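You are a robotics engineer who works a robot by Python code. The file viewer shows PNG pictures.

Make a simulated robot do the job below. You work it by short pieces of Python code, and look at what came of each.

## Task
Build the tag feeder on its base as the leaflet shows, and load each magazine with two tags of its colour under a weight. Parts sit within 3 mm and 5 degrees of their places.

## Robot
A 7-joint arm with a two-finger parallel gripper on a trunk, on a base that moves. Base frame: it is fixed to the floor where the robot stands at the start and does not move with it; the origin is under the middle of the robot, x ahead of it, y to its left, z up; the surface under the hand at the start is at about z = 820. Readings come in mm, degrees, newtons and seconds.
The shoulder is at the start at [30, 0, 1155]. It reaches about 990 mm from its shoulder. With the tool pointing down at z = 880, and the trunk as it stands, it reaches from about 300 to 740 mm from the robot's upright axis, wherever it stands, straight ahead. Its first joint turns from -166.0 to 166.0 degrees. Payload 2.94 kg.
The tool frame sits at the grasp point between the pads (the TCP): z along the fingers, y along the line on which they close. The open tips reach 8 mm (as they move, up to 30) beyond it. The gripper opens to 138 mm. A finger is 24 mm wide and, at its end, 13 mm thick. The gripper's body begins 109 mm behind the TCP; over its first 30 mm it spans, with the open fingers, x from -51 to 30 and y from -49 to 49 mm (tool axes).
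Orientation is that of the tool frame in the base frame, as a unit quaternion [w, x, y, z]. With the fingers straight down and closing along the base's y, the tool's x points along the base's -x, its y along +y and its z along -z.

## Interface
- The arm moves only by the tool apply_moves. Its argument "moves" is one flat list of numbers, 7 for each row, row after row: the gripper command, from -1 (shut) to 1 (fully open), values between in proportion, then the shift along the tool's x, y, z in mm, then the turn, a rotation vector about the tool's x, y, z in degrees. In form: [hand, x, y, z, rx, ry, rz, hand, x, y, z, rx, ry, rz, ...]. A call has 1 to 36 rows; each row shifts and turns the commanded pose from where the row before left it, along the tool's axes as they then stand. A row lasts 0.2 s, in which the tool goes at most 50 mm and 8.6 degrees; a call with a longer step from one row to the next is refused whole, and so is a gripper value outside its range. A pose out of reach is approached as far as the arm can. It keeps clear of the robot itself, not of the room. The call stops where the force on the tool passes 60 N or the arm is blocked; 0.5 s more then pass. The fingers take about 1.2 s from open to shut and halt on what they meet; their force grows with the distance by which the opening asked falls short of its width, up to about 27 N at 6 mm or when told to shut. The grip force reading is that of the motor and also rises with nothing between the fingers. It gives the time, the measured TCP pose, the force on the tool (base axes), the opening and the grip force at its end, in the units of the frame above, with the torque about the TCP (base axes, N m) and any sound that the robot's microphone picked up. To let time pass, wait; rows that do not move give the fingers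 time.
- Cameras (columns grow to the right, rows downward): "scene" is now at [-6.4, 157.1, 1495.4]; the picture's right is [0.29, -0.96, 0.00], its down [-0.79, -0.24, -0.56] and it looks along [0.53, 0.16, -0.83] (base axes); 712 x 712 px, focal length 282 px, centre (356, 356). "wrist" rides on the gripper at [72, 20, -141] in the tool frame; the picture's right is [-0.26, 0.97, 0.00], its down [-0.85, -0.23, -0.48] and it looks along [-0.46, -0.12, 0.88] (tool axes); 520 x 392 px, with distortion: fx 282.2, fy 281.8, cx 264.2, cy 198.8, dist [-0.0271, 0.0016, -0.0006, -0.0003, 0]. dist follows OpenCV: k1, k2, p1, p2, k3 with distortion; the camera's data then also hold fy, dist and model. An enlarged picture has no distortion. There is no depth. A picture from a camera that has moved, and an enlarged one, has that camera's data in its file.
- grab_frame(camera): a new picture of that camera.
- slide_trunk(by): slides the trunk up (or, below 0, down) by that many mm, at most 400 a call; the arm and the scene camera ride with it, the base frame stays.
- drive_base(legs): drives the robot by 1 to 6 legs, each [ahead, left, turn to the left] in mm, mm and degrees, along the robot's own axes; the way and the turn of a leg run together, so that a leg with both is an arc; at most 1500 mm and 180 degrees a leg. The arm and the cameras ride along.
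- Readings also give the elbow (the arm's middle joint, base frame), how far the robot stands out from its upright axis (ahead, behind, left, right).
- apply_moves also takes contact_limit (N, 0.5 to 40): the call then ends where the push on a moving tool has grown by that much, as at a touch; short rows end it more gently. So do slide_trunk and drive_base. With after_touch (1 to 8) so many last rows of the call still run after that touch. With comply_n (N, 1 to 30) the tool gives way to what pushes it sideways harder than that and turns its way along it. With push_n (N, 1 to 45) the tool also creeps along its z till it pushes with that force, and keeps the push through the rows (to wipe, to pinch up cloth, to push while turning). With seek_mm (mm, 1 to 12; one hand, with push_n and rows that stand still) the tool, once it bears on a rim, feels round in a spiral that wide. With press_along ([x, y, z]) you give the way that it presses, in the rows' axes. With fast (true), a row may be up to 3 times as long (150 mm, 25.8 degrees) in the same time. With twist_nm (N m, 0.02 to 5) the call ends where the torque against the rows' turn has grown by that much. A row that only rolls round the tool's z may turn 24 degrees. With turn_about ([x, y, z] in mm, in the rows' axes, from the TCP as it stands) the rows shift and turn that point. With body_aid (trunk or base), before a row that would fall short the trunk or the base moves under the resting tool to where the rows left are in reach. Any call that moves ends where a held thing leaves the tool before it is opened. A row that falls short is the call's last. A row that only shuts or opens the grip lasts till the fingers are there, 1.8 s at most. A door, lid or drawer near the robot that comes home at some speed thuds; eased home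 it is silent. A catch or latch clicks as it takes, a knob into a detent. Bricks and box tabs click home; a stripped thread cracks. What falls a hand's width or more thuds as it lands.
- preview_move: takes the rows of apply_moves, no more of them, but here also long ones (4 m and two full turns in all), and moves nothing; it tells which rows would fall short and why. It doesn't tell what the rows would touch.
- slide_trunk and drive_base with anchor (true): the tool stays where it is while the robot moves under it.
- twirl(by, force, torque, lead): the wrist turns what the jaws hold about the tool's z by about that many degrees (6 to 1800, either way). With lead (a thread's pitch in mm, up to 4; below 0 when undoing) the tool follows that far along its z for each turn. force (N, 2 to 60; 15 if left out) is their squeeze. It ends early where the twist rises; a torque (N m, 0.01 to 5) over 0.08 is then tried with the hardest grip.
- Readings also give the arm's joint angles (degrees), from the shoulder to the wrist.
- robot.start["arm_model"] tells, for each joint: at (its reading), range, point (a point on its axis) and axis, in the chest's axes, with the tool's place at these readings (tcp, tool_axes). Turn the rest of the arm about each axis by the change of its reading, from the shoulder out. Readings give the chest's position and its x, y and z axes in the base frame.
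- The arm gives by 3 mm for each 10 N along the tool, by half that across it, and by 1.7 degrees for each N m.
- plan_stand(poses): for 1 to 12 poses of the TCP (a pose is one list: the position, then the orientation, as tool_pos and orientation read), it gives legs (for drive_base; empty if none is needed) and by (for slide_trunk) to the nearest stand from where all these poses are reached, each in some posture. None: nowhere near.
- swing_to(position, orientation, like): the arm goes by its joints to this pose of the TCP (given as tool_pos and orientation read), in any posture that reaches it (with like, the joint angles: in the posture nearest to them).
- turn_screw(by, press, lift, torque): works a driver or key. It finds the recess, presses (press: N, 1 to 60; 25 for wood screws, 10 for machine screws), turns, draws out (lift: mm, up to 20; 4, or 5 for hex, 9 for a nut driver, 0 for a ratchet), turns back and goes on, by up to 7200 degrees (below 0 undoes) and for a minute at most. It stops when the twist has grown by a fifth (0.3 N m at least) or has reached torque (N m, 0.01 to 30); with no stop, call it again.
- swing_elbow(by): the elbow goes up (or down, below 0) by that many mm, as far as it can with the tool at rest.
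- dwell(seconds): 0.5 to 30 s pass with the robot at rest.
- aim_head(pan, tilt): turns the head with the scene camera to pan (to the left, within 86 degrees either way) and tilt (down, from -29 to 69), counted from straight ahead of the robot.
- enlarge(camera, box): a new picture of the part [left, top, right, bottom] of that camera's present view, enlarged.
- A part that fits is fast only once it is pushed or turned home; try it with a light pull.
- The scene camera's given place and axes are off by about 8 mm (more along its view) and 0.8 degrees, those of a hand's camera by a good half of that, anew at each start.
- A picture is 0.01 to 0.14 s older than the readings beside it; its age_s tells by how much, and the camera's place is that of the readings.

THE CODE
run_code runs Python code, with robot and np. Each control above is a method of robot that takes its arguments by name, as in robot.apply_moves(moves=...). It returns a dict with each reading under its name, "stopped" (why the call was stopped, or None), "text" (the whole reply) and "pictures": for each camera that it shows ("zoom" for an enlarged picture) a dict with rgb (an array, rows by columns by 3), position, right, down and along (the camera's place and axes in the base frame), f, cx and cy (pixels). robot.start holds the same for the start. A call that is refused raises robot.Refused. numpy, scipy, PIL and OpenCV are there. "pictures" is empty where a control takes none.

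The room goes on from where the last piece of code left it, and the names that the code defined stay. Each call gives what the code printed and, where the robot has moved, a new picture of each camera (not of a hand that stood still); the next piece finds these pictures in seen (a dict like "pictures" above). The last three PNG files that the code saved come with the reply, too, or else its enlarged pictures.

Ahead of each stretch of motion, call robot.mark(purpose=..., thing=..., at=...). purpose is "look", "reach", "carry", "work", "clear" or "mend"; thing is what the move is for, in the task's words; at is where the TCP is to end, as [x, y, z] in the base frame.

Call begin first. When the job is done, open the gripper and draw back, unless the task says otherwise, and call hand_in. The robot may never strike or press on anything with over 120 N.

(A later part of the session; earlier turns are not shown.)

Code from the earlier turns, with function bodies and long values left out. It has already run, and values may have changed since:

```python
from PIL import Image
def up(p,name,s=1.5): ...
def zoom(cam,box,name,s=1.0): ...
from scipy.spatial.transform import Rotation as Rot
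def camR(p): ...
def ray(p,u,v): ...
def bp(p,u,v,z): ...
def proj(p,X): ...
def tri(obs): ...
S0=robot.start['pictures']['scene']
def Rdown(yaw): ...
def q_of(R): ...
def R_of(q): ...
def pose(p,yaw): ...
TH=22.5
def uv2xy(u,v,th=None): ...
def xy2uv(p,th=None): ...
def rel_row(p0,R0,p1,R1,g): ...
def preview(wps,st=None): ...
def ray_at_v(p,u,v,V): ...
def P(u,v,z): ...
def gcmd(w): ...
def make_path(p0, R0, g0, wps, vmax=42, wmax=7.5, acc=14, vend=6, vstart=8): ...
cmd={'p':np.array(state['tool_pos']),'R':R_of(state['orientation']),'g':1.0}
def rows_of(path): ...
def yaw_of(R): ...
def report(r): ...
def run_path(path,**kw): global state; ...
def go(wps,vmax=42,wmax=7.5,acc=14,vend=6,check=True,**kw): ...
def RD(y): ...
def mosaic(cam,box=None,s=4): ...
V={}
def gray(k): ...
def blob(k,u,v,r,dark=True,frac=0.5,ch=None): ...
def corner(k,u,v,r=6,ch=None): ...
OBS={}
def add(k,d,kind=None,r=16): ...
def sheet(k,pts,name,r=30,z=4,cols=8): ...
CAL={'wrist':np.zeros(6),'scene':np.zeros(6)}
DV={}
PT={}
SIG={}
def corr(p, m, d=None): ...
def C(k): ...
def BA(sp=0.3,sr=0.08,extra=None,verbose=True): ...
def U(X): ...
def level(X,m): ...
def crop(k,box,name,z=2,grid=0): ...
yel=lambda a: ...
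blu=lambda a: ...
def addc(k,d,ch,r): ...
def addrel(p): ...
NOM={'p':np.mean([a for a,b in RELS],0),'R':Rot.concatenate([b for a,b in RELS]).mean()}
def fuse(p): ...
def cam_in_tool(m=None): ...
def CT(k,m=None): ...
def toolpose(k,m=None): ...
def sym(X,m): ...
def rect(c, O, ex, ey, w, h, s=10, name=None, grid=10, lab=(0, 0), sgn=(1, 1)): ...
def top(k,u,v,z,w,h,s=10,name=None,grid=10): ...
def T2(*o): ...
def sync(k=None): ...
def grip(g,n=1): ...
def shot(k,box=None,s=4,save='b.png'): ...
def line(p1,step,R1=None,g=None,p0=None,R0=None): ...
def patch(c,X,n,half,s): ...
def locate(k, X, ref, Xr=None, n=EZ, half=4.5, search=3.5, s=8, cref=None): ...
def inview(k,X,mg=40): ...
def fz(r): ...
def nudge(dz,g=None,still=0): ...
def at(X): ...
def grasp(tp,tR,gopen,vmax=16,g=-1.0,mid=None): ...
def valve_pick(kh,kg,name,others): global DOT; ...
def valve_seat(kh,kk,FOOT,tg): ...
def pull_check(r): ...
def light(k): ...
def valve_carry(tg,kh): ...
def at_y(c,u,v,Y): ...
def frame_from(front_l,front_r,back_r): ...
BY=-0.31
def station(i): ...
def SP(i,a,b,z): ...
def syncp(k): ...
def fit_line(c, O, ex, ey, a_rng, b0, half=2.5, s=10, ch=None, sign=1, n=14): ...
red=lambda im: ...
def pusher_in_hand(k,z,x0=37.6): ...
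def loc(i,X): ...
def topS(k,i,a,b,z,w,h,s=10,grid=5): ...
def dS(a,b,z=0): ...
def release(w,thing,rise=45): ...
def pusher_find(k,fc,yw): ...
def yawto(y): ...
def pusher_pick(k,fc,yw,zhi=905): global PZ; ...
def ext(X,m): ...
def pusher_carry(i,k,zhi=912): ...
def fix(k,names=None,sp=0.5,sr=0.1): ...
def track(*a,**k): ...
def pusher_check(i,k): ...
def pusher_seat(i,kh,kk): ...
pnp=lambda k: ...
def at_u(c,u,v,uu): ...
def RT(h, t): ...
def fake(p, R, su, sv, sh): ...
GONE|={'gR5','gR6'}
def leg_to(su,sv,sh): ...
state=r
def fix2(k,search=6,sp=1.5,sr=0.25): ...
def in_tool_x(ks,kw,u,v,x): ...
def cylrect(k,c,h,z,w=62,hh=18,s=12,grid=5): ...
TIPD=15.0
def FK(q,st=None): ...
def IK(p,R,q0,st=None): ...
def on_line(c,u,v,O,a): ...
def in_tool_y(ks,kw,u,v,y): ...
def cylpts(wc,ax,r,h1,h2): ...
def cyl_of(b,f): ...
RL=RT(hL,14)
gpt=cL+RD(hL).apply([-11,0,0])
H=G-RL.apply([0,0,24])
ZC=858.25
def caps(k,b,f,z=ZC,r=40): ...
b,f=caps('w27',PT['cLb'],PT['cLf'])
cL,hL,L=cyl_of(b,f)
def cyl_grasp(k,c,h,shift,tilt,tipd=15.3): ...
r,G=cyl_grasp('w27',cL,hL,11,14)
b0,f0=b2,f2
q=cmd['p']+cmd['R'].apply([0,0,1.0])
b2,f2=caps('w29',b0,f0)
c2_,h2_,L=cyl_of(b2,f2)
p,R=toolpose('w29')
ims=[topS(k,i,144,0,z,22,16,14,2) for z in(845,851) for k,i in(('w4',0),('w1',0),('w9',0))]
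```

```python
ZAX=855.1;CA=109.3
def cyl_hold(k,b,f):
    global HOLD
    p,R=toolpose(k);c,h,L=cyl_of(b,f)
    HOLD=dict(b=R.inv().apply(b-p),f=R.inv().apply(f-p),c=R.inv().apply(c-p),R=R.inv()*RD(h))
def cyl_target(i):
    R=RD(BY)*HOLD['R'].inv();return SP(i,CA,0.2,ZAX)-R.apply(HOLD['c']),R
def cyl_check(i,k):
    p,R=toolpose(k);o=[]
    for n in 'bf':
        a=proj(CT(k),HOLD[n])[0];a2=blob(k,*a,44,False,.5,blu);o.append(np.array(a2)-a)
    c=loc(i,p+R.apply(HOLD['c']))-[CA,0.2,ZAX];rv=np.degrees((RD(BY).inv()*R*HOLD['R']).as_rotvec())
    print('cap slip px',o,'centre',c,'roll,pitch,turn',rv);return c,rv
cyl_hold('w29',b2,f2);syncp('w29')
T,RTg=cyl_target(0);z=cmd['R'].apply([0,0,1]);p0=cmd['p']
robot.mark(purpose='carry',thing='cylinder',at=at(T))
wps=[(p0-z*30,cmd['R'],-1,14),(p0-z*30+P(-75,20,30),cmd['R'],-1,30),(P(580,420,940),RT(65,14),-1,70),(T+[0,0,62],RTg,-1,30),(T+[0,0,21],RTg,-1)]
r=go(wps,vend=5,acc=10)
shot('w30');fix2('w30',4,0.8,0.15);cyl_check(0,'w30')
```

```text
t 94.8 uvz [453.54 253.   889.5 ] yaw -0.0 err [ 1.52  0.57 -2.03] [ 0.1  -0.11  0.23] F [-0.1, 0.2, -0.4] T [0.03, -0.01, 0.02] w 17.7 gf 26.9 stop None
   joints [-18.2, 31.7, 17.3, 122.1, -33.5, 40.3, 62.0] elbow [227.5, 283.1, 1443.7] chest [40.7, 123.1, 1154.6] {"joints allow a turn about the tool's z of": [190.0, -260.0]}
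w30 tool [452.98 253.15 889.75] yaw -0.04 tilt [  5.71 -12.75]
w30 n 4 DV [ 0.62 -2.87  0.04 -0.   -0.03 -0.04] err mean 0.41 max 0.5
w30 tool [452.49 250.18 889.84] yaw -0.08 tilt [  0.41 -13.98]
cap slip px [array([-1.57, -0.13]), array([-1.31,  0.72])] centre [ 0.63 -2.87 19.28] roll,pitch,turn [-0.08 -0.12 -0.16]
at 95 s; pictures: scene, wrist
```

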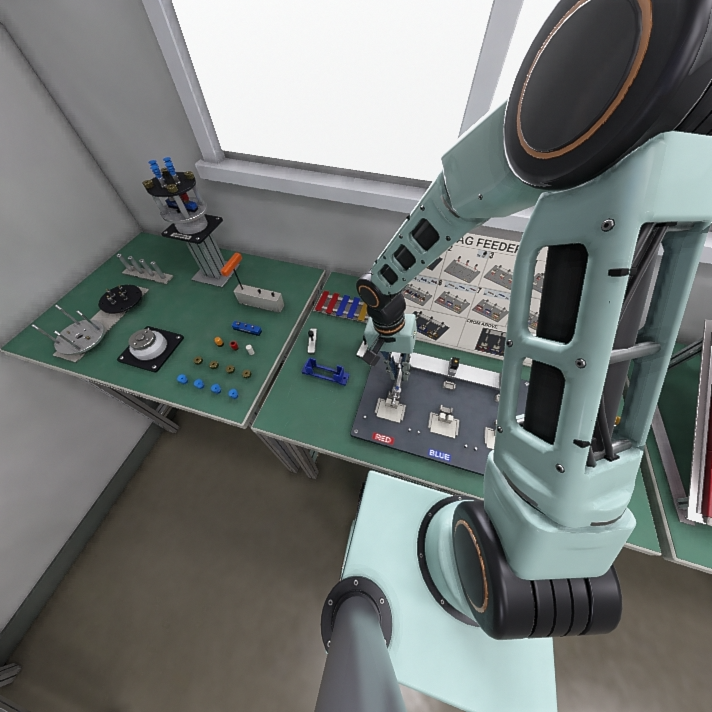

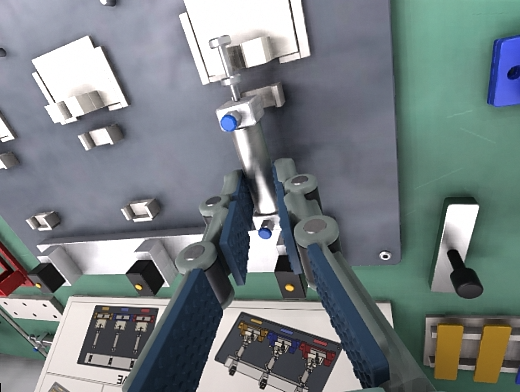

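View /workdir/runs/start0/b.png

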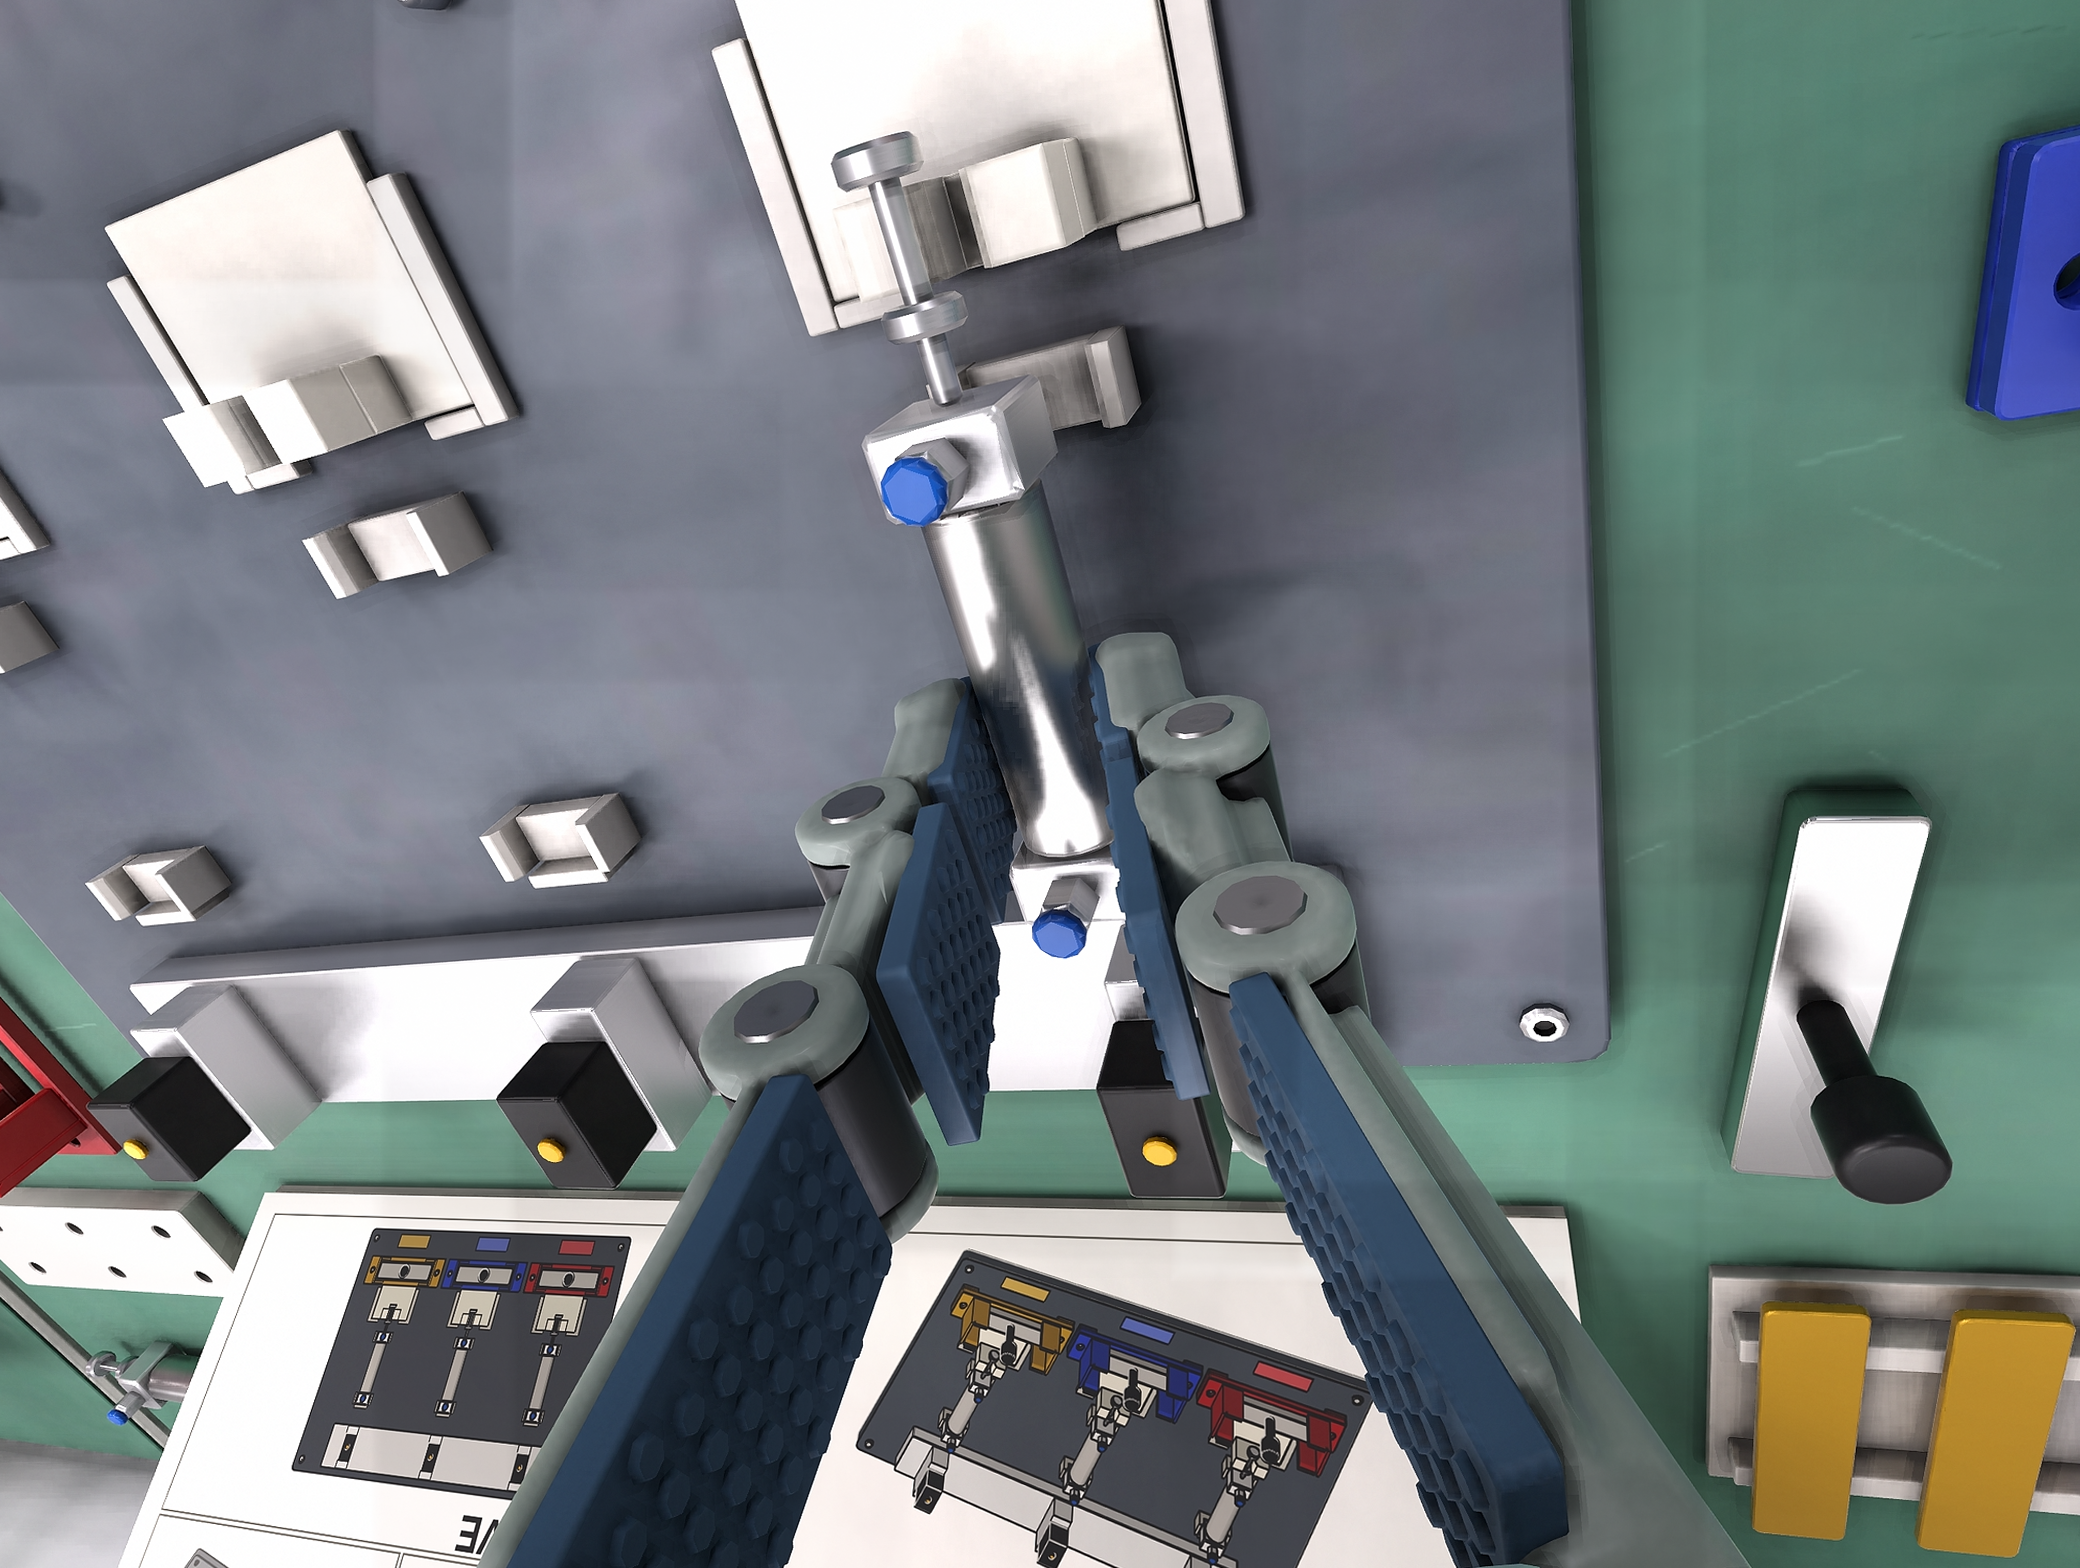

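```python
ZOFF=9.5
def fuse(p):
    if 'raw' not in p: p['raw']=(np.array(p['position']),Rot.from_matrix(camR(p)))
    cp,cR=p['raw'];R=Rot.concatenate([cR,p['tR']*NOM['R']]).mean();pos=(cp+p['tp']+p['tR'].apply(NOM['p']))/2
    pos=pos+p['tR'].apply([0,0,ZOFF])+[0,0,ZOFF]
    M=R.as_matrix();p.update(position=pos,right=M[:,0],down=M[:,1],along=M[:,2])
for k in V:
    if V[k]['cam']=='wrist': fuse(V[k])
DV['w30']=DV['w30']*0;fix('w30',None,0.8,0.15)
for i,n in enumerate(('dR','dB','dG')): PT[n]=SP(i,195,0,889.0);SIG[n]=1.0
def dots(k,names=('dR','dB','dG')):
    for n in names:
        if not inview(k,PT[n],30): continue
        a=proj(C(k),PT[n])[0];d=np.linalg.norm(PT[n]-C(k)['position']);r=int(C(k)['f']*3/d*1.9)+3
        c=yel(V[k]['rgb'][int(a[1])-2:int(a[1])+3,int(a[0])-2:int(a[0])+3].astype(float)).mean()
        if c<60: continue
        b=blob(k,*a,r,False,.5,yel)
        if np.hypot(*(np.array(b)-a))<r*0.5: OBS[(k,n)]=b
for k,ns in dict(w9=['dR'],w13=['dB'],w15=['dG'],w16=['dR','dB'],w19=['dG'],w20=['dG','dB'],w23=['dR'],w30=['dR','dB','dG'],s25=['dR','dB'],s26=['dR'],w25=['dR']).items(): dots(k,ns)
print([x for x in OBS if x[1] in('dR','dB','dG')])
GONE|={'cLb','cLf'}
sd=BA(sp=0.55,sr=0.1,extra=ext,verbose=True);print(cam_in_tool()[0])
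for i,n in enumerate(('dR','dB','dG')): print(n,loc(i,PT[n]))
ZB=np.mean([PT[n][2] for n in('bTL','bTR','gTL','gBL')]);print('ZB',ZB)
cyl_check(0,'w30')
Image.fromarray(np.hstack([topS('w30',0,60,0,864,26,28,12),topS('w30',0,76,0,845,26,28,12),topS('w30',0,60,0,874.4,26,28,12)])).save('z1.png')
```

```text
w30 n 6 DV [-0.11 -0.7  -0.15 -0.    0.02 -0.06] err mean 0.39 max 0.6
w30 tool [452.58 250.17 889.85] yaw -0.1 tilt [  0.36 -13.96]
[('w9', 'dR'), ('w13', 'dB'), ('w15', 'dG'), ('w16', 'dR'), ('w16', 'dB'), ('w19', 'dG'), ('w20', 'dG'), ('w20', 'dB'), ('w23', 'dR'), ('w30', 'dR'), ('w30', 'dB'), ('w30', 'dG'), ('s25', 'dR'), ('s25', 'dB'), ('s26', 'dR'), ('w25', 'dR')]
wrist [ 0.23 -0.17  0.5   0.09  0.12 -0.02] +- [0.27 0.24 0.14 0.05 0.04 0.04] 
scene [-2.53 -7.91 -0.45 -0.58  0.62  0.29] +- [0.91 0.96 0.57 0.08 0.08 0.07] cost 75.2
s0 [ 0.13  0.15 -0.11 -0.    0.01 -0.01] rms 0.46 0.58 worst gG5 2.4
s2 [ 0.03 -0.09  0.    0.01 -0.    0.  ] rms 0.24 0.34 worst lfR2 0.9
s25 [-0.1  -0.05  0.12 -0.01 -0.   -0.01] rms 0.27 0.34 worst rTL 1.1
s26 [-0.01 -0.03  0.   -0.01 -0.    0.  ] rms 0.09 0.15 worst cLb 0.2
w0 [-0.39  0.21  1.01 -0.02 -0.04 -0.02] rms 0.56 0.58 worst rTL 2.5
w1 [-0.19 -0.09 -0.45  0.04  0.02 -0.  ] rms 0.25 0.24 worst gG6 1.2
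w11 [ 0.2   0.35 -0.09  0.04 -0.    0.04] rms 0.09 0.2 worst vR 0.3
w13 [ 0.29 -0.13  0.15  0.02 -0.04 -0.05] rms 0.11 0.26 worst pA1 0.5
w15 [-0.02 -0.26  0.29  0.01 -0.03 -0.03] rms 0.1 0.18 worst lfR 0.4
w16 [-0.37  0.91 -0.46  0.03 -0.06  0.22] rms 0.35 0.31 worst gG6 1.5
w18 [ 0.01  0.22 -0.42  0.01 -0.01 -0.01] rms 0.13 0.24 worst bBR 0.6
w19 [ 0.36 -0.18  1.26  0.06 -0.03 -0.03] rms 0.49 0.89 worst gG6 1.7
w2 [ 0.12 -0.27  0.24 -0.06 -0.02 -0.05] rms 0.14 0.22 worst pA4 0.5
w20 [-0.2  -0.09  0.39  0.01  0.06 -0.  ] rms 0.16 0.19 worst dG 0.6
w21 [ 0.21  0.29  0.04  0.04 -0.02 -0.01] rms 0.05 0.08 worst gTL 0.2
w21s [-0.16  0.28 -0.21  0.05  0.02 -0.01] rms 0.1 0.16 worst p6 0.3
w22 [ 0.06 -0.11 -0.02  0.02  0.07  0.  ] rms 0.26 0.43 worst gR2 1.0
w23 [-0.2  -0.08 -1.15 -0.05  0.07  0.01] rms 0.13 0.23 worst dR 0.5
w24 [-0.04 -0.2  -0.01 -0.03  0.01  0.02] rms 0.12 0.17 worst p1 0.4
w24s [-0.11 -0.46  0.15 -0.    0.02  0.06] rms 0.1 0.2 worst rBR 0.3
w25 [ 0.67  0.19 -0.09  0.01 -0.04  0.01] rms 0.25 0.48 worst sBL 0.7
w26 [ 0.02 -0.3  -0.09 -0.04  0.   -0.02] rms 0.13 0.19 worst cLf 0.3
w3 [-0.12 -0.02 -0.14 -0.02  0.02  0.04] rms 0.06 0.25 worst vM 0.3
w30 [-0.06 -0.63 -0.08 -0.    0.01 -0.06] rms 0.11 0.26 worst gB3 0.4
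w4 [ 0.39  0.17 -0.02  0.01 -0.02  0.01] rms 0.13 0.34 worst lfM 0.5
w7 [ 0.12 -0.13 -0.18 -0.01 -0.01  0.  ] rms 0.08 0.27 worst vM 0.3
w9 [-0.36 -0.03  0.16 -0.04  0.02 -0.06] rms 0.1 0.21 worst lfR 0.4
[  72.53   20.14 -140.94]
dR [195.49   0.3  889.44]
dB [195.17  -0.68 889.73]
dG [195.17  -0.45 889.56]
ZB 840.2704032589506
cap slip px [array([-0.31,  0.  ]), array([0.47, 0.82])] centre [ 0.67 -3.11 19.38] roll,pitch,turn [-0.09 -0.08 -0.13]
at 95 s; pictures: z1.png
```

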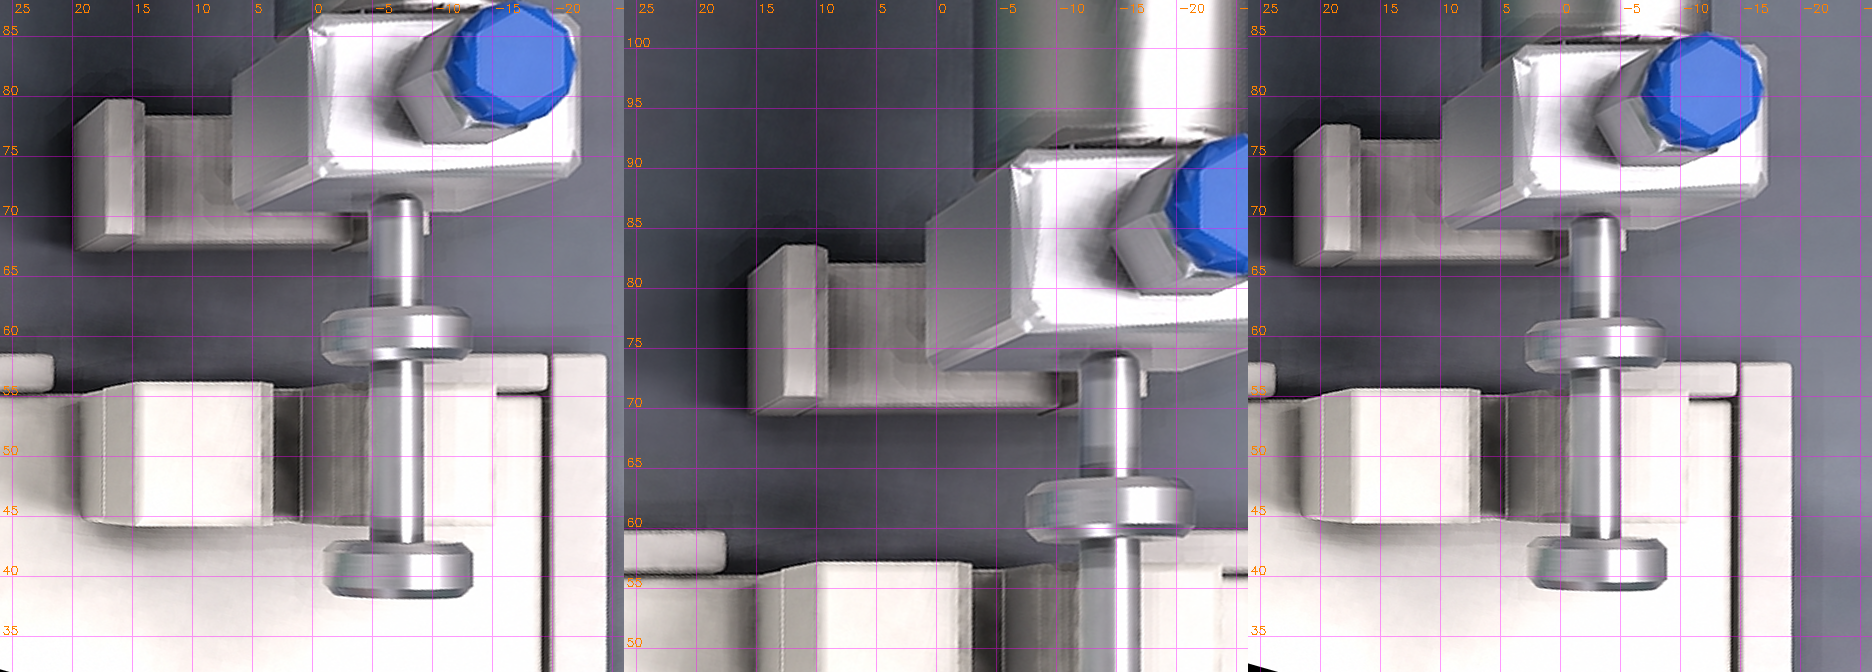

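```python
def cyl_lower(i,kh,kk):
    c,rv=cyl_check(i,kh);syncp(kh)
    Rn=cmd['R']
    if abs(rv[2])>0.25 or abs(rv[1])>0.4 or abs(rv[0])>0.8:
        p,R=toolpose(kh);Q=RD(BY)*Rot.from_rotvec(np.radians([rv[0]*(abs(rv[0])>0.8),rv[1]*(abs(rv[1])>0.4),rv[2]])).inv()*RD(BY).inv();Rn=Q*cmd['R']
        c=loc(i,p+(Q*R).apply(HOLD['c']))-[CA,0.2,ZAX]
    a=cmd['p']+dS(-c[0],-c[1],15.5-c[2])
    run_path(line(a,2.5,R1=Rn)+line(a-[0,0,2],2.5,p0=a,R0=Rn))
    shot(kk,None,save=None);dots(kk);fix(kk,None,0.7,0.12);c,rv=cyl_check(i,kk)
    if abs(c[0])>1.6 or abs(c[1])>1.8: return None
    syncp(kk);a=cmd['p']+dS(-c[0],-c[1],-1.5)
    r=run_path([(a,cmd['R'],-1)]+line(a-[0,0,c[2]+2.5],2.2,p0=a),contact_limit=5)
    shot(kk+'s',None,save='b.png');dots(kk+'s');fix(kk+'s',None,0.7,0.12);return cyl_check(i,kk+'s')
e=cyl_lower(0,'w30','w31')
crop('w31s',[700,50,1300,1050],'z1.png',1.2)
```

```text
cap slip px [array([-0.31,  0.  ]), array([0.47, 0.82])] centre [ 0.67 -3.11 19.38] roll,pitch,turn [-0.09 -0.08 -0.13]
t 95.9 uvz [450.12 255.71 882.6 ] yaw -0.04 err [-2.67  1.48 -1.46] [0.2  0.02 0.07] F [0.2, 0.0, -1.0] T [0.0, -0.01, 0.0] w 17.7 gf 26.9 stop None
   joints [-19.0, 32.6, 16.9, 121.9, -33.9, 39.7, 62.9] elbow [229.6, 287.1, 1439.2] chest [40.7, 123.1, 1154.6] {"joints allow a turn about the tool's z of": [190.0, -260.0]}
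w31 tool [451.56 253.74 884.04] yaw -0.03 tilt [  5.71 -12.7 ]
w31 n 8 DV [ 0.51  0.04  0.07 -0.01 -0.03 -0.03] err mean 0.31 max 0.5
w31 tool [452.06 253.51 884.16] yaw -0.07 tilt [  0.43 -13.94]
cap slip px [array([-0.36, -0.15]), array([0.56, 0.81])] centre [ 0.06  0.19 13.59] roll,pitch,turn [-0.13 -0.14 -0.17]
t 98.1 uvz [452.3 253.4 869.9] yaw -0.02 err [0.25 0.19 3.33] [-0.04 -0.02  0.05] F [1.2, 1.1, -1.2] T [-0.13, -0.01, -0.03] w 17.7 gf 26.5 stop stopped in row 8: the force on the tool changed by as much as was asked; the commanded pose now lies on the row's line, as far along as the tool got
   joints [-19.9, 34.3, 15.9, 121.6, -35.0, 38.5, 64.0] elbow [231.7, 292.0, 1432.9] chest [40.8, 123.1, 1154.5] {"joints allow a turn about the tool's z of": [190.0, -260.0], 'heard': 'snap', 'stopped in row 8': "the force on the tool changed by as much as was asked; the commanded pose now lies on the row's line, as far along as the tool got"}
w31s tool [452.63 252.73 871.74] yaw -0.08 tilt [  5.64 -12.88]
w31s n 7 DV [-0.55  0.74  0.5  -0.06 -0.04  0.01] err mean 0.2 max 0.4
w31s tool [452.44 253.47 872.32] yaw -0.07 tilt [  0.3  -14.13]
cap slip px [array([-0.03, -0.33]), array([0.68, 0.86])] centre [0.4  0.11 1.79] roll,pitch,turn [ 0.07  0.   -0.16]
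at 98 s; pictures: scene, wrist, z1.png
```

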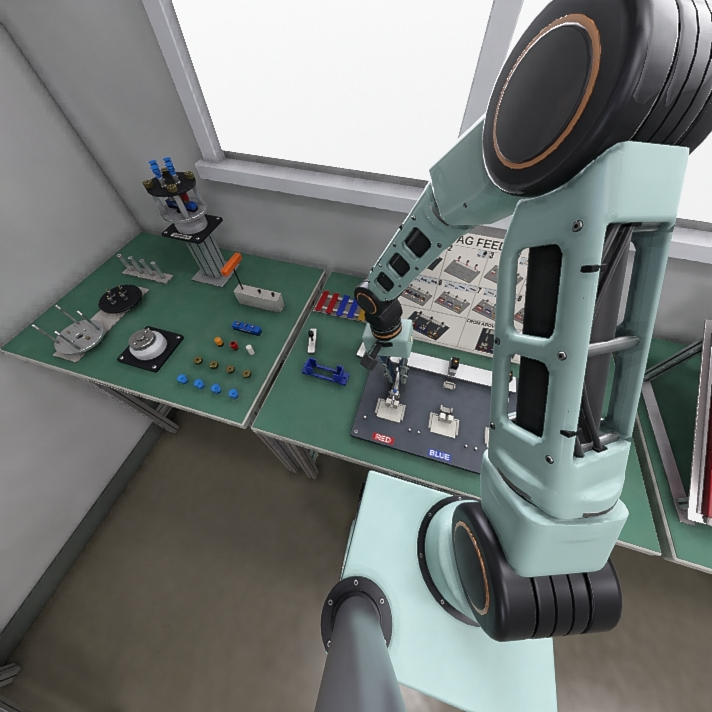

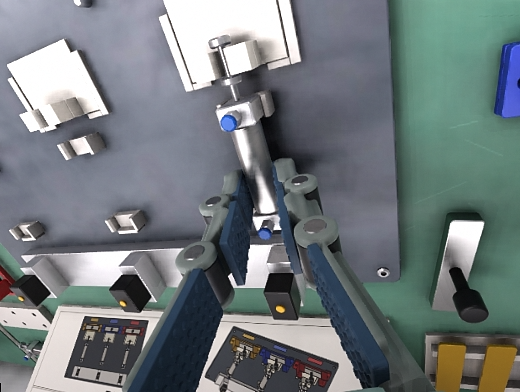

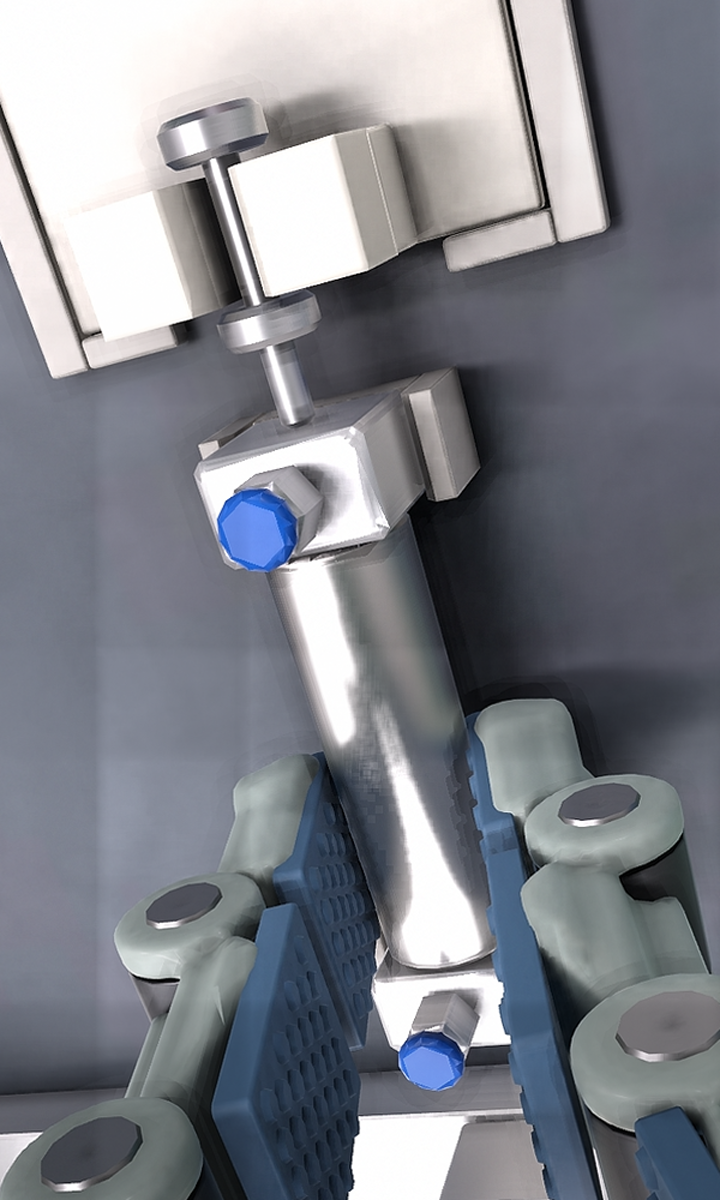

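```python
syncp('w31s')
robot.mark(purpose='work',thing='cylinder',at=at(cmd['p']-[0,0,1.5]))
dn=[float(x) for x in R_of(state['orientation']).inv().apply([0,0,-1])]
r=run_path([(cmd['p'].copy(),cmd['R'],-1)]*5,push_n=16,press_along=dn)
shot('w32',None,save=None);dots('w32');fix('w32',None,0.7,0.12);cyl_check(0,'w32')
Image.new('RGB',(8,8)).save('x.png')
```

```text
t 99.4 uvz [452.21 253.44 869.8 ] yaw 0.12 err [-0.2  -0.12 -2.52] [ 0.04 -0.21  0.19] F [2.0, 0.4, 13.3] T [-0.1, -0.01, -0.01] w 17.7 gf 27.0 stop None
   joints [-20.1, 34.3, 15.7, 121.6, -35.1, 38.3, 64.2] elbow [230.8, 298.7, 1434.3] chest [39.5, 121.5, 1156.4] {'mean force': [1.58, 0.02, 14.31], "joints allow a turn about the tool's z of": [190.0, -260.0]}
w32 tool [451.9  252.38 871.24] yaw -0.0 tilt [  5.91 -12.86]
w32 n 7 DV [-0.03  1.17  0.93  0.02 -0.02 -0.02] err mean 0.26 max 0.5
w32 tool [452.35 253.47 872.19] yaw -0.03 tilt [  0.56 -14.14]
cap slip px [array([0.11, 0.21]), array([0.39, 2.44])] centre [0.39 0.09 1.61] roll,pitch,turn [ 0.08 -0.26 -0.21]
at 99 s; pictures: scene, wrist, x.png
```

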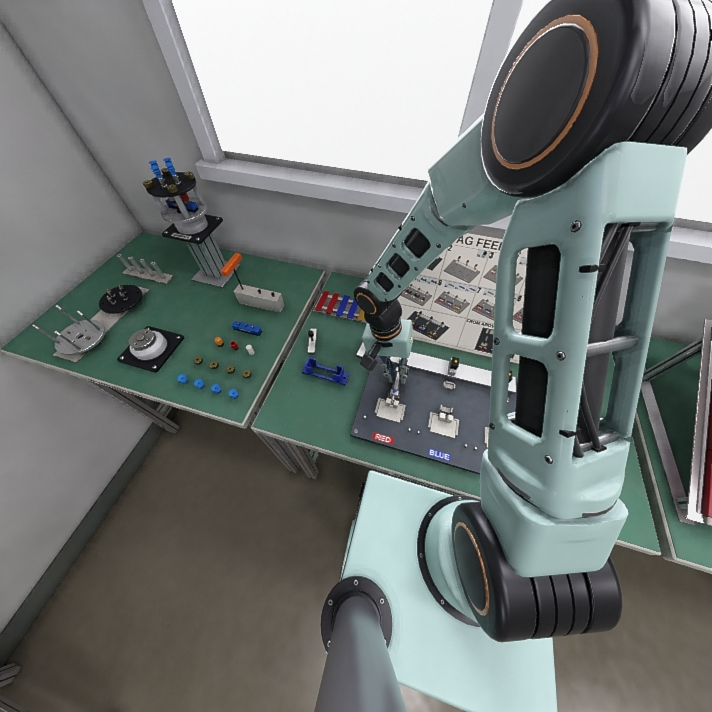

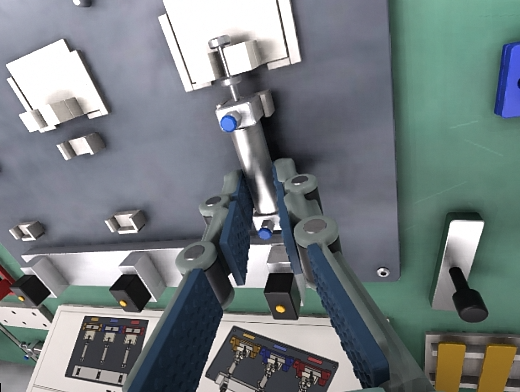

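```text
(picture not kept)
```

```python
ZAX=856.7
def pull_check(r,extra=1.8):
    d=fz(r)/2.2+extra if 'mean force' in r and 0 else r['ft_force'][2]/2.2+extra;z0=r['tool_pos'][2]
    r=nudge(d,still=2);print('rose',round(r['tool_pos'][2]-z0,2),'pull',fz(r));return r
r=pull_check(state,2.2)
```

```text
t 100.5 uvz [452.26 253.31 869.8 ] yaw 0.12 err [ -0.1   -0.22 -10.77] [ 0.15 -0.19  0.19] F [1.6, 1.9, -8.8] T [-0.01, -0.14, -0.02] w 17.7 gf 26.8 stop None
   joints [-20.1, 34.0, 15.6, 122.0, -35.1, 38.0, 64.2] elbow [230.0, 295.1, 1435.1] chest [41.2, 122.5, 1155.1] {'mean force': [2.45, 1.45, -9.13], "joints allow a turn about the tool's z of": [190.0, -260.0]}
rose 0.0 pull -9.13
at 101 s; pictures: scene, wrist
```

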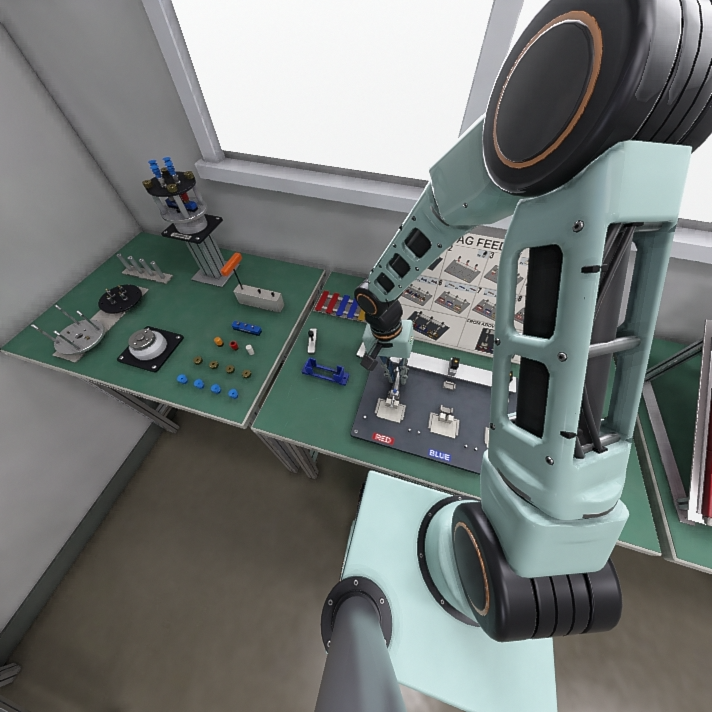

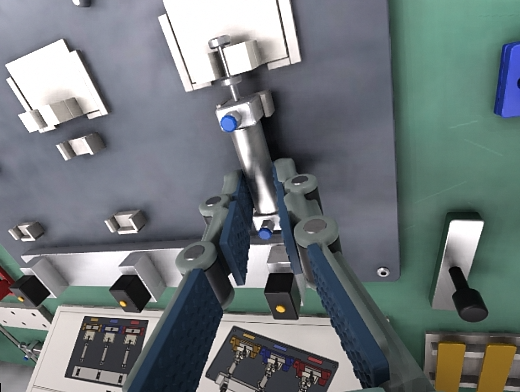

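```python
Sn=corr(seen['scene'],CAL['scene']);S0c=corr(S0,CAL['scene'])
print('rack top',tri([(S0c,519,241.5),(Sn,705,320.5)]),U(tri([(S0c,519,241.5),(Sn,705,320.5)])[0]),'low',U(tri([(S0c,549,400),(Sn,687,519)])[0]))
cc,hh,L=cyl_of(PT['c2b'],PT['c2f']);print(U(cc),hh)
def cyl_reach(cc,hh,shift,k,via):
    R=RT(hh,14);G=cc+RD(hh).apply([-shift,0,0])-R.apply([0,0,15]);H=G-R.apply([0,0,24])
    z=cmd['R'].apply([0,0,1]);p0=cmd['p']
    wps=[(p0-z*55,cmd['R'],gcmd(30),25)]+via+[(H+P(-65,0,32),R,gcmd(27),25),(H+P(-4,0,12),R,gcmd(26),12),(H,R,gcmd(25))]
    path=make_path(cmd['p'],cmd['R'],cmd['g'],wps,42,7.5,10,4);print(len(path),robot.preview_move(moves=rows_of(path[:36]))['text'])
    return wps,G
release(30,'cylinder')
wps,G=cyl_reach(cc,hh,5,'w33',[(P(520,-130,945),RT(70,14),gcmd(28),110)])
robot.mark(purpose='reach',thing='cylinder',at=at(G))
r=go(wps,acc=10,vend=4)
shot('w33');fix('w33',['c1b','c1f','lfR','xs','lfR2'])
b,f=caps('w33',PT['c2b'],PT['c2f']);cc,hh,L=cyl_of(b,f);print(U(b),U(f),U(cc),hh,L)
q=np.array(state['joint angles']);p,R,pts,axs=FK(q);print('wrist',U(pts[5]+[0,0,9]),'elbow',U(pts[3]))
```

```text
rack top (array([ 790.31,  -82.59, 1023.62]), [2.18, 2.18]) [ 698.54 -378.74 1023.62] low [ 299.7  -362.41  860.85]
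[ 725.77 -227.77  838.58] 84.27276512414501
t 102.0 uvz [452.26 253.31 869.8 ] yaw 0.12 err [ -0.1   -0.22 -10.77] [ 0.15 -0.19  0.19] F [-1.0, -0.6, -0.3] T [0.01, -0.02, -0.02] w 29.7 gf 0.1 stop None
   joints [-20.1, 34.2, 15.6, 121.9, -35.1, 38.1, 64.2] elbow [230.0, 295.1, 1435.1] chest [39.5, 122.1, 1156.1] {'mean force': [-0.01, -0.03, 0.02], "joints allow a turn about the tool's z of": [190.0, -260.0]}
tmp tool [452.34 251.84 870.57] yaw 0.01
21 every row is in reach
t 106.7 uvz [ 713.8  -220.11  880.4 ] yaw 84.15 err [-3.51  0.42  3.97] [ 0.15  0.15 -0.12] F [0.3, 0.5, -0.5] T [-0.02, -0.01, -0.01] w 24.9 gf 0.0 stop None
   joints [49.6, 61.9, 35.6, 70.2, -35.3, 45.1, -94.9] elbow [368.5, 1.7, 1302.9] chest [39.4, 122.2, 1156.4] {"joints allow a turn about the tool's z of": [320.0, -90.0]}
w33 tool [ 715.58 -220.64  880.76] yaw 84.1 tilt [13.12  4.09]
w33 n 1 DV [ 0.21 -0.08 -0.22 -0.03 -0.04 -0.02] err mean 0.2 max 0.2
w33 tool [ 715.82 -220.93  880.51] yaw 84.09 tilt [13.72 -1.29]
[ 729.3  -194.23  858.25] [ 722.62 -261.92  858.25] [ 725.96 -228.07  838.65] 84.36364992480802 68.01836045488716
wrist [ 648.82 -214.59 1153.57] elbow [ 342.89 -140.86 1301.44]
at 107 s; pictures: scene, wrist
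```

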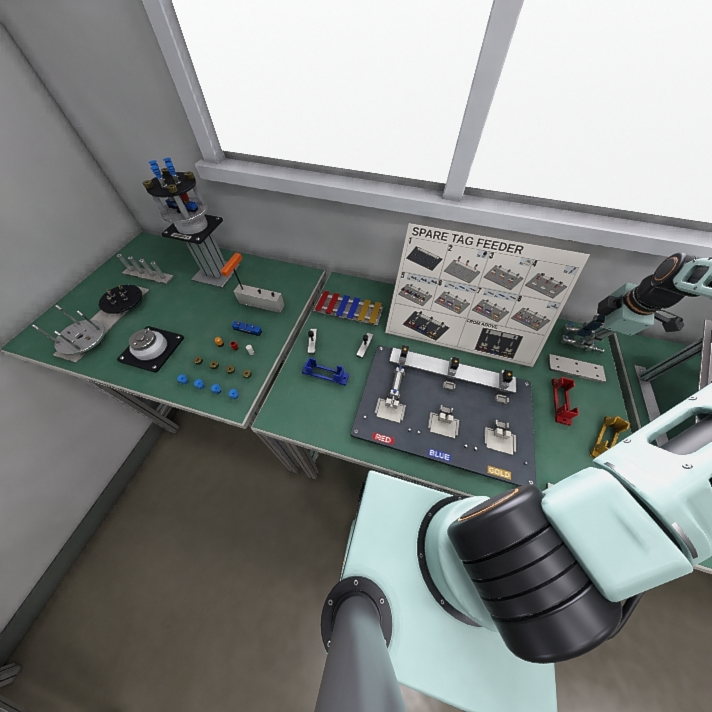

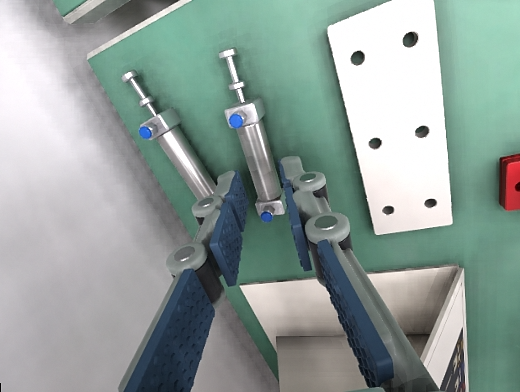

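```python
GONE|={'c2b','c2f'}
r,G=cyl_grasp('w33',cc,hh,5,14,15.2)
def cyl_close(k,b,f):
    r=grip(-1.0);assert 16<r['width']<19.5
    shot(k,[100,30,420,260]);fix(k,['c1b','c1f'])
    b2,f2=caps(k,b,f);c,h,L=cyl_of(b2,f2);cyl_hold(k,b2,f2);print('barrel in tool',HOLD['c'],h,L,'moved',U(b2-b),U(f2-f));syncp(k)
cyl_close('w34',b,f)
```

```text
t 108.5 uvz [ 720.64 -221.11  853.7 ] yaw 84.14 err [-2.61  0.68  0.3 ] [0.08 0.06 0.05] F [-0.2, -0.7, 1.4] T [-0.04, 0.02, 0.02] w 24.9 gf 0.0 stop None
   joints [48.2, 65.3, 34.6, 67.5, -35.9, 44.1, -95.1] elbow [380.0, 7.0, 1281.5] chest [39.4, 122.1, 1156.4] {"joints allow a turn about the tool's z of": [310.0, -90.0]}
t 109.3 uvz [ 720.09 -220.34  852.1 ] yaw 84.14 err [-3.41  1.18 -1.3 ] [0.08 0.06 0.05] F [-0.7, -0.6, 0.8] T [-0.03, 0.01, -0.01] w 17.4 gf 27.3 stop None
   joints [48.2, 65.4, 34.5, 67.5, -35.9, 44.0, -95.0] elbow [380.0, 7.0, 1281.5] chest [39.4, 122.2, 1156.4] {'mean force': [0.12, -0.15, 0.87], "joints allow a turn about the tool's z of": [310.0, -90.0]}
w34 tool [ 723.61 -221.1   852.41] yaw 84.09 tilt [13.18  4.02]
w34 tool [ 723.61 -221.1   852.41] yaw 84.09 tilt [13.71 -1.33]
barrel in tool [ 5.98  0.26 14.1 ] 84.24482715102853 67.6477017745385 moved [0.2  0.53 0.  ] [0.1  0.91 0.  ]
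at 109 s; pictures: scene, wrist, b.png
```

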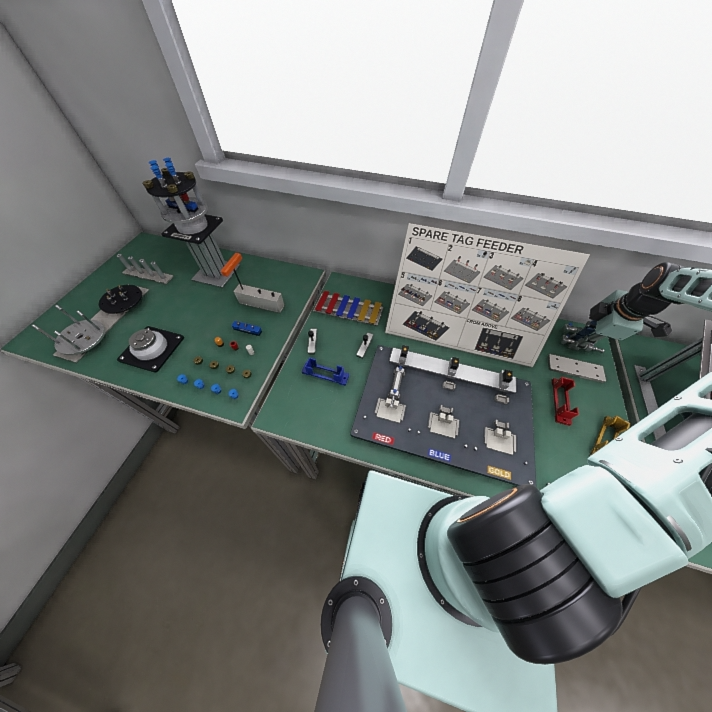

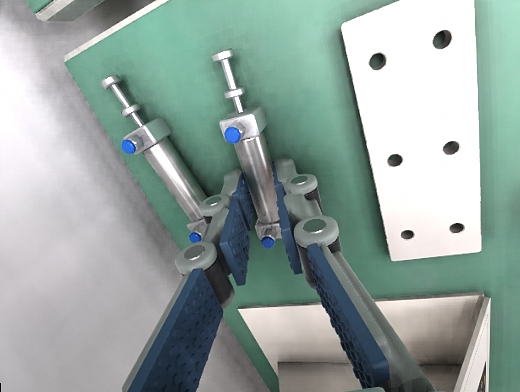

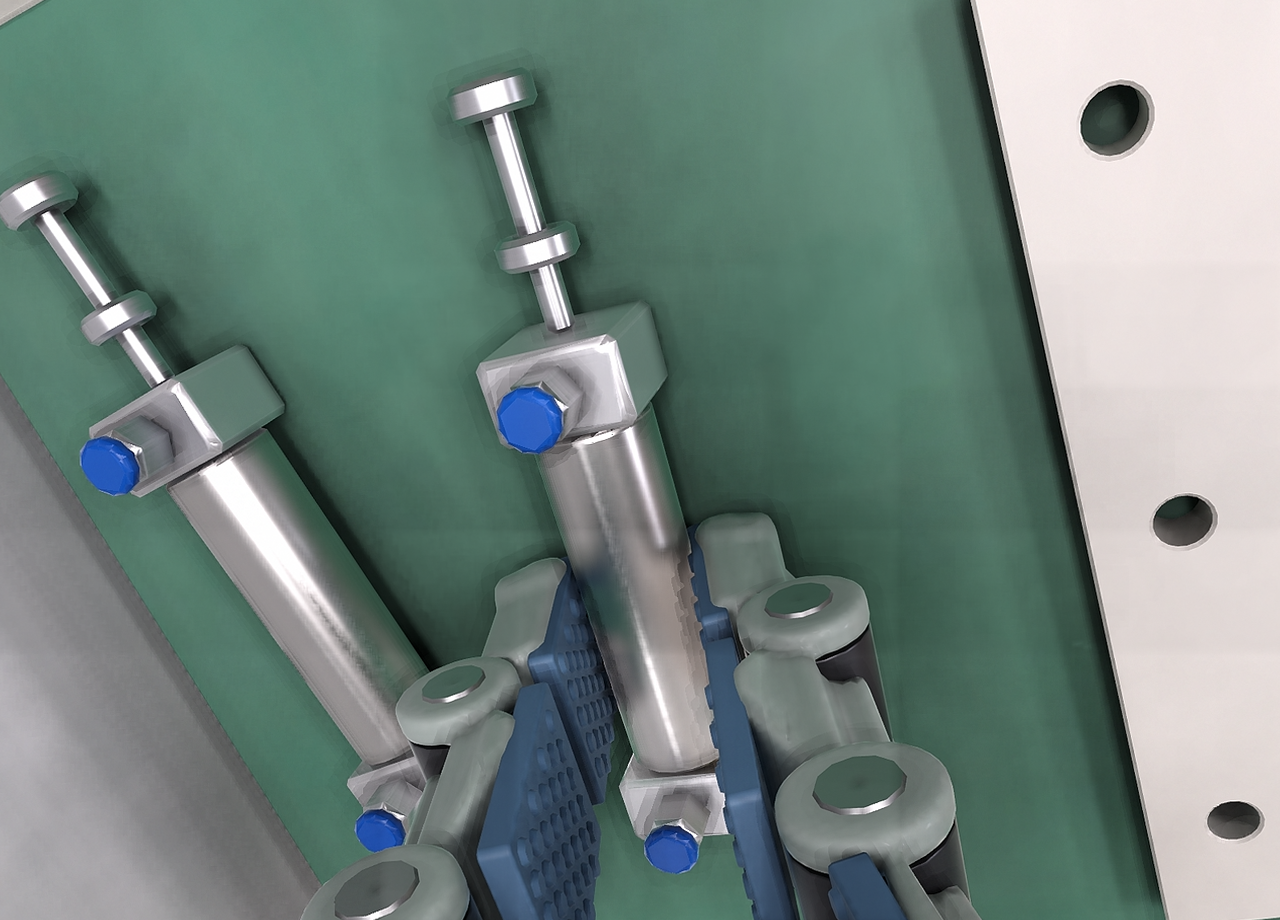

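```python
def cyl_hold(k,b,f):
    global HOLD
    o=C(k)['position'];s=67.95/np.linalg.norm(b-f);b=o+(b-o)*s;f=o+(f-o)*s
    p,R=toolpose(k);c,h,L=cyl_of(b,f)
    HOLD=dict(b=R.inv().apply(b-p),f=R.inv().apply(f-p),c=R.inv().apply(c-p),R=R.inv()*RD(h))
b2,f2=caps('w34',b,f);cyl_hold('w34',b2,f2);print(HOLD['c'])
def cyl_carry(i,k):
    T,RTg=cyl_target(i);z=cmd['R'].apply([0,0,1]);p0=cmd['p']
    robot.mark(purpose='carry',thing='cylinder',at=at(T))
    corr_=-(RTg.apply([0,0,ZOFF])-cmd['R'].apply([0,0,ZOFF]))
    wps=[(p0-z*30,cmd['R'],-1,14),(p0-z*30+P(-75,0,32),cmd['R'],-1,30),(P(540,-150,942),RT(55,14),-1,70),(T+corr_+[0,0,62],RTg,-1,30),(T+corr_+[0,0,21],RTg,-1)]
    r=go(wps,vend=5,acc=10)
    shot(k);dots(k);fix2(k,4,0.8,0.15);return cyl_check(i,k)
c,rv=cyl_carry(1,'w35')
if abs(c[0])<5 and abs(c[1])<5 and len([x for x in OBS if x[0]=='w35'])>=4:
    e=cyl_lower(1,'w35','w36')
    crop('w36s' if 'w36s' in V else 'w36',[700,50,1300,1050],'z1.png',1.0)
```

```text
[ 5.69  0.15 14.71]
t 113.6 uvz [446.05 121.77 890.9 ] yaw -0.53 err [-1.16 -1.59 -1.13] [ 0.23 -0.09 -0.06] F [0.4, 0.4, -0.5] T [0.02, 0.03, -0.02] w 17.4 gf 26.8 stop None
   joints [-7.7, 24.9, 7.9, 133.3, -34.7, 30.1, 47.0] elbow [221.1, 230.4, 1465.0] chest [39.5, 122.1, 1155.9] {"joints allow a turn about the tool's z of": [220.0, -250.0]}
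w35 tool [445.67 119.34 892.09] yaw -0.66 tilt [  5.26 -12.54]
w35 n 9 DV [ 0.1   0.17  0.1   0.05 -0.05  0.09] err mean 0.43 max 1.0
w35 tool [446.08 119.63 892.26] yaw -0.57 tilt [  0.15 -13.57]
cap slip px [array([-1.49,  0.4 ]), array([-0.73,  0.47])] centre [ 0.69 -1.05 21.2 ] roll,pitch,turn [-0.21 -0.2   0.11]
cap slip px [array([-1.49,  0.4 ]), array([-0.73,  0.47])] centre [ 0.69 -1.05 21.2 ] roll,pitch,turn [-0.21 -0.2   0.11]
t 114.7 uvz [445.5 123.3 884.7] yaw -0.43 err [-0.91  2.46  0.14] [0.2  0.04 0.14] F [0.4, -0.4, -0.5] T [0.0, 0.01, -0.02] w 17.4 gf 26.3 stop None
   joints [-7.2, 26.3, 8.7, 133.4, -37.0, 29.3, 49.6] elbow [227.1, 234.6, 1463.5] chest [39.6, 122.2, 1156.5] {"joints allow a turn about the tool's z of": [220.0, -250.0]}
w36 tool [445.28 121.29 885.3 ] yaw -0.52 tilt [  5.28 -12.49]
w36 n 9 DV [-0.15  0.24 -0.39  0.03 -0.05 -0.02] err mean 0.4 max 1.0
w36 tool [445.33 121.56 884.97] yaw -0.53 tilt [  0.14 -13.56]
cap slip px [array([-1.49,  0.3 ]), array([-0.74,  0.44])] centre [-0.07  0.87 13.92] roll,pitch,turn [-0.23 -0.18  0.07]
t 116.7 uvz [446.55 122.97 875.7 ] yaw -0.42 err [0.19 2.56 8.64] [ 0.22 -0.07  0.12] F [-0.3, -0.5, -0.3] T [0.01, -0.02, -0.01] w 17.2 gf 27.4 stop stopped in row 7: the force on the tool changed by as much as was asked; the commanded pose now lies on the row's line, as far along as the tool got
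   joints [-8.0, 27.8, 7.6, 133.2, -38.2, 28.0, 50.8] elbow [236.4, 234.1, 1457.1] chest [39.5, 122.2, 1156.4] {"joints allow a turn about the tool's z of": [220.0, -250.0], 'stopped in row 7': "the force on the tool changed by as much as was asked; the commanded pose now lies on the row's line, as far along as the tool got"}
w36s tool [446.13 120.59 876.25] yaw -0.54 tilt [  5.33 -12.48]
w36s n 8 DV [-0.01  0.02 -0.52  0.02 -0.03  0.  ] err mean 0.38 max 0.7
w36s tool [446.22 120.61 875.77] yaw -0.53 tilt [  0.18 -13.57]
cap slip px [array([-2.07,  0.58]), array([-0.32, -2.15])] centre [ 0.83 -0.07  4.71] roll,pitch,turn [-0.22 -0.23  0.07]
at 117 s; pictures: scene, wrist, z1.png
```

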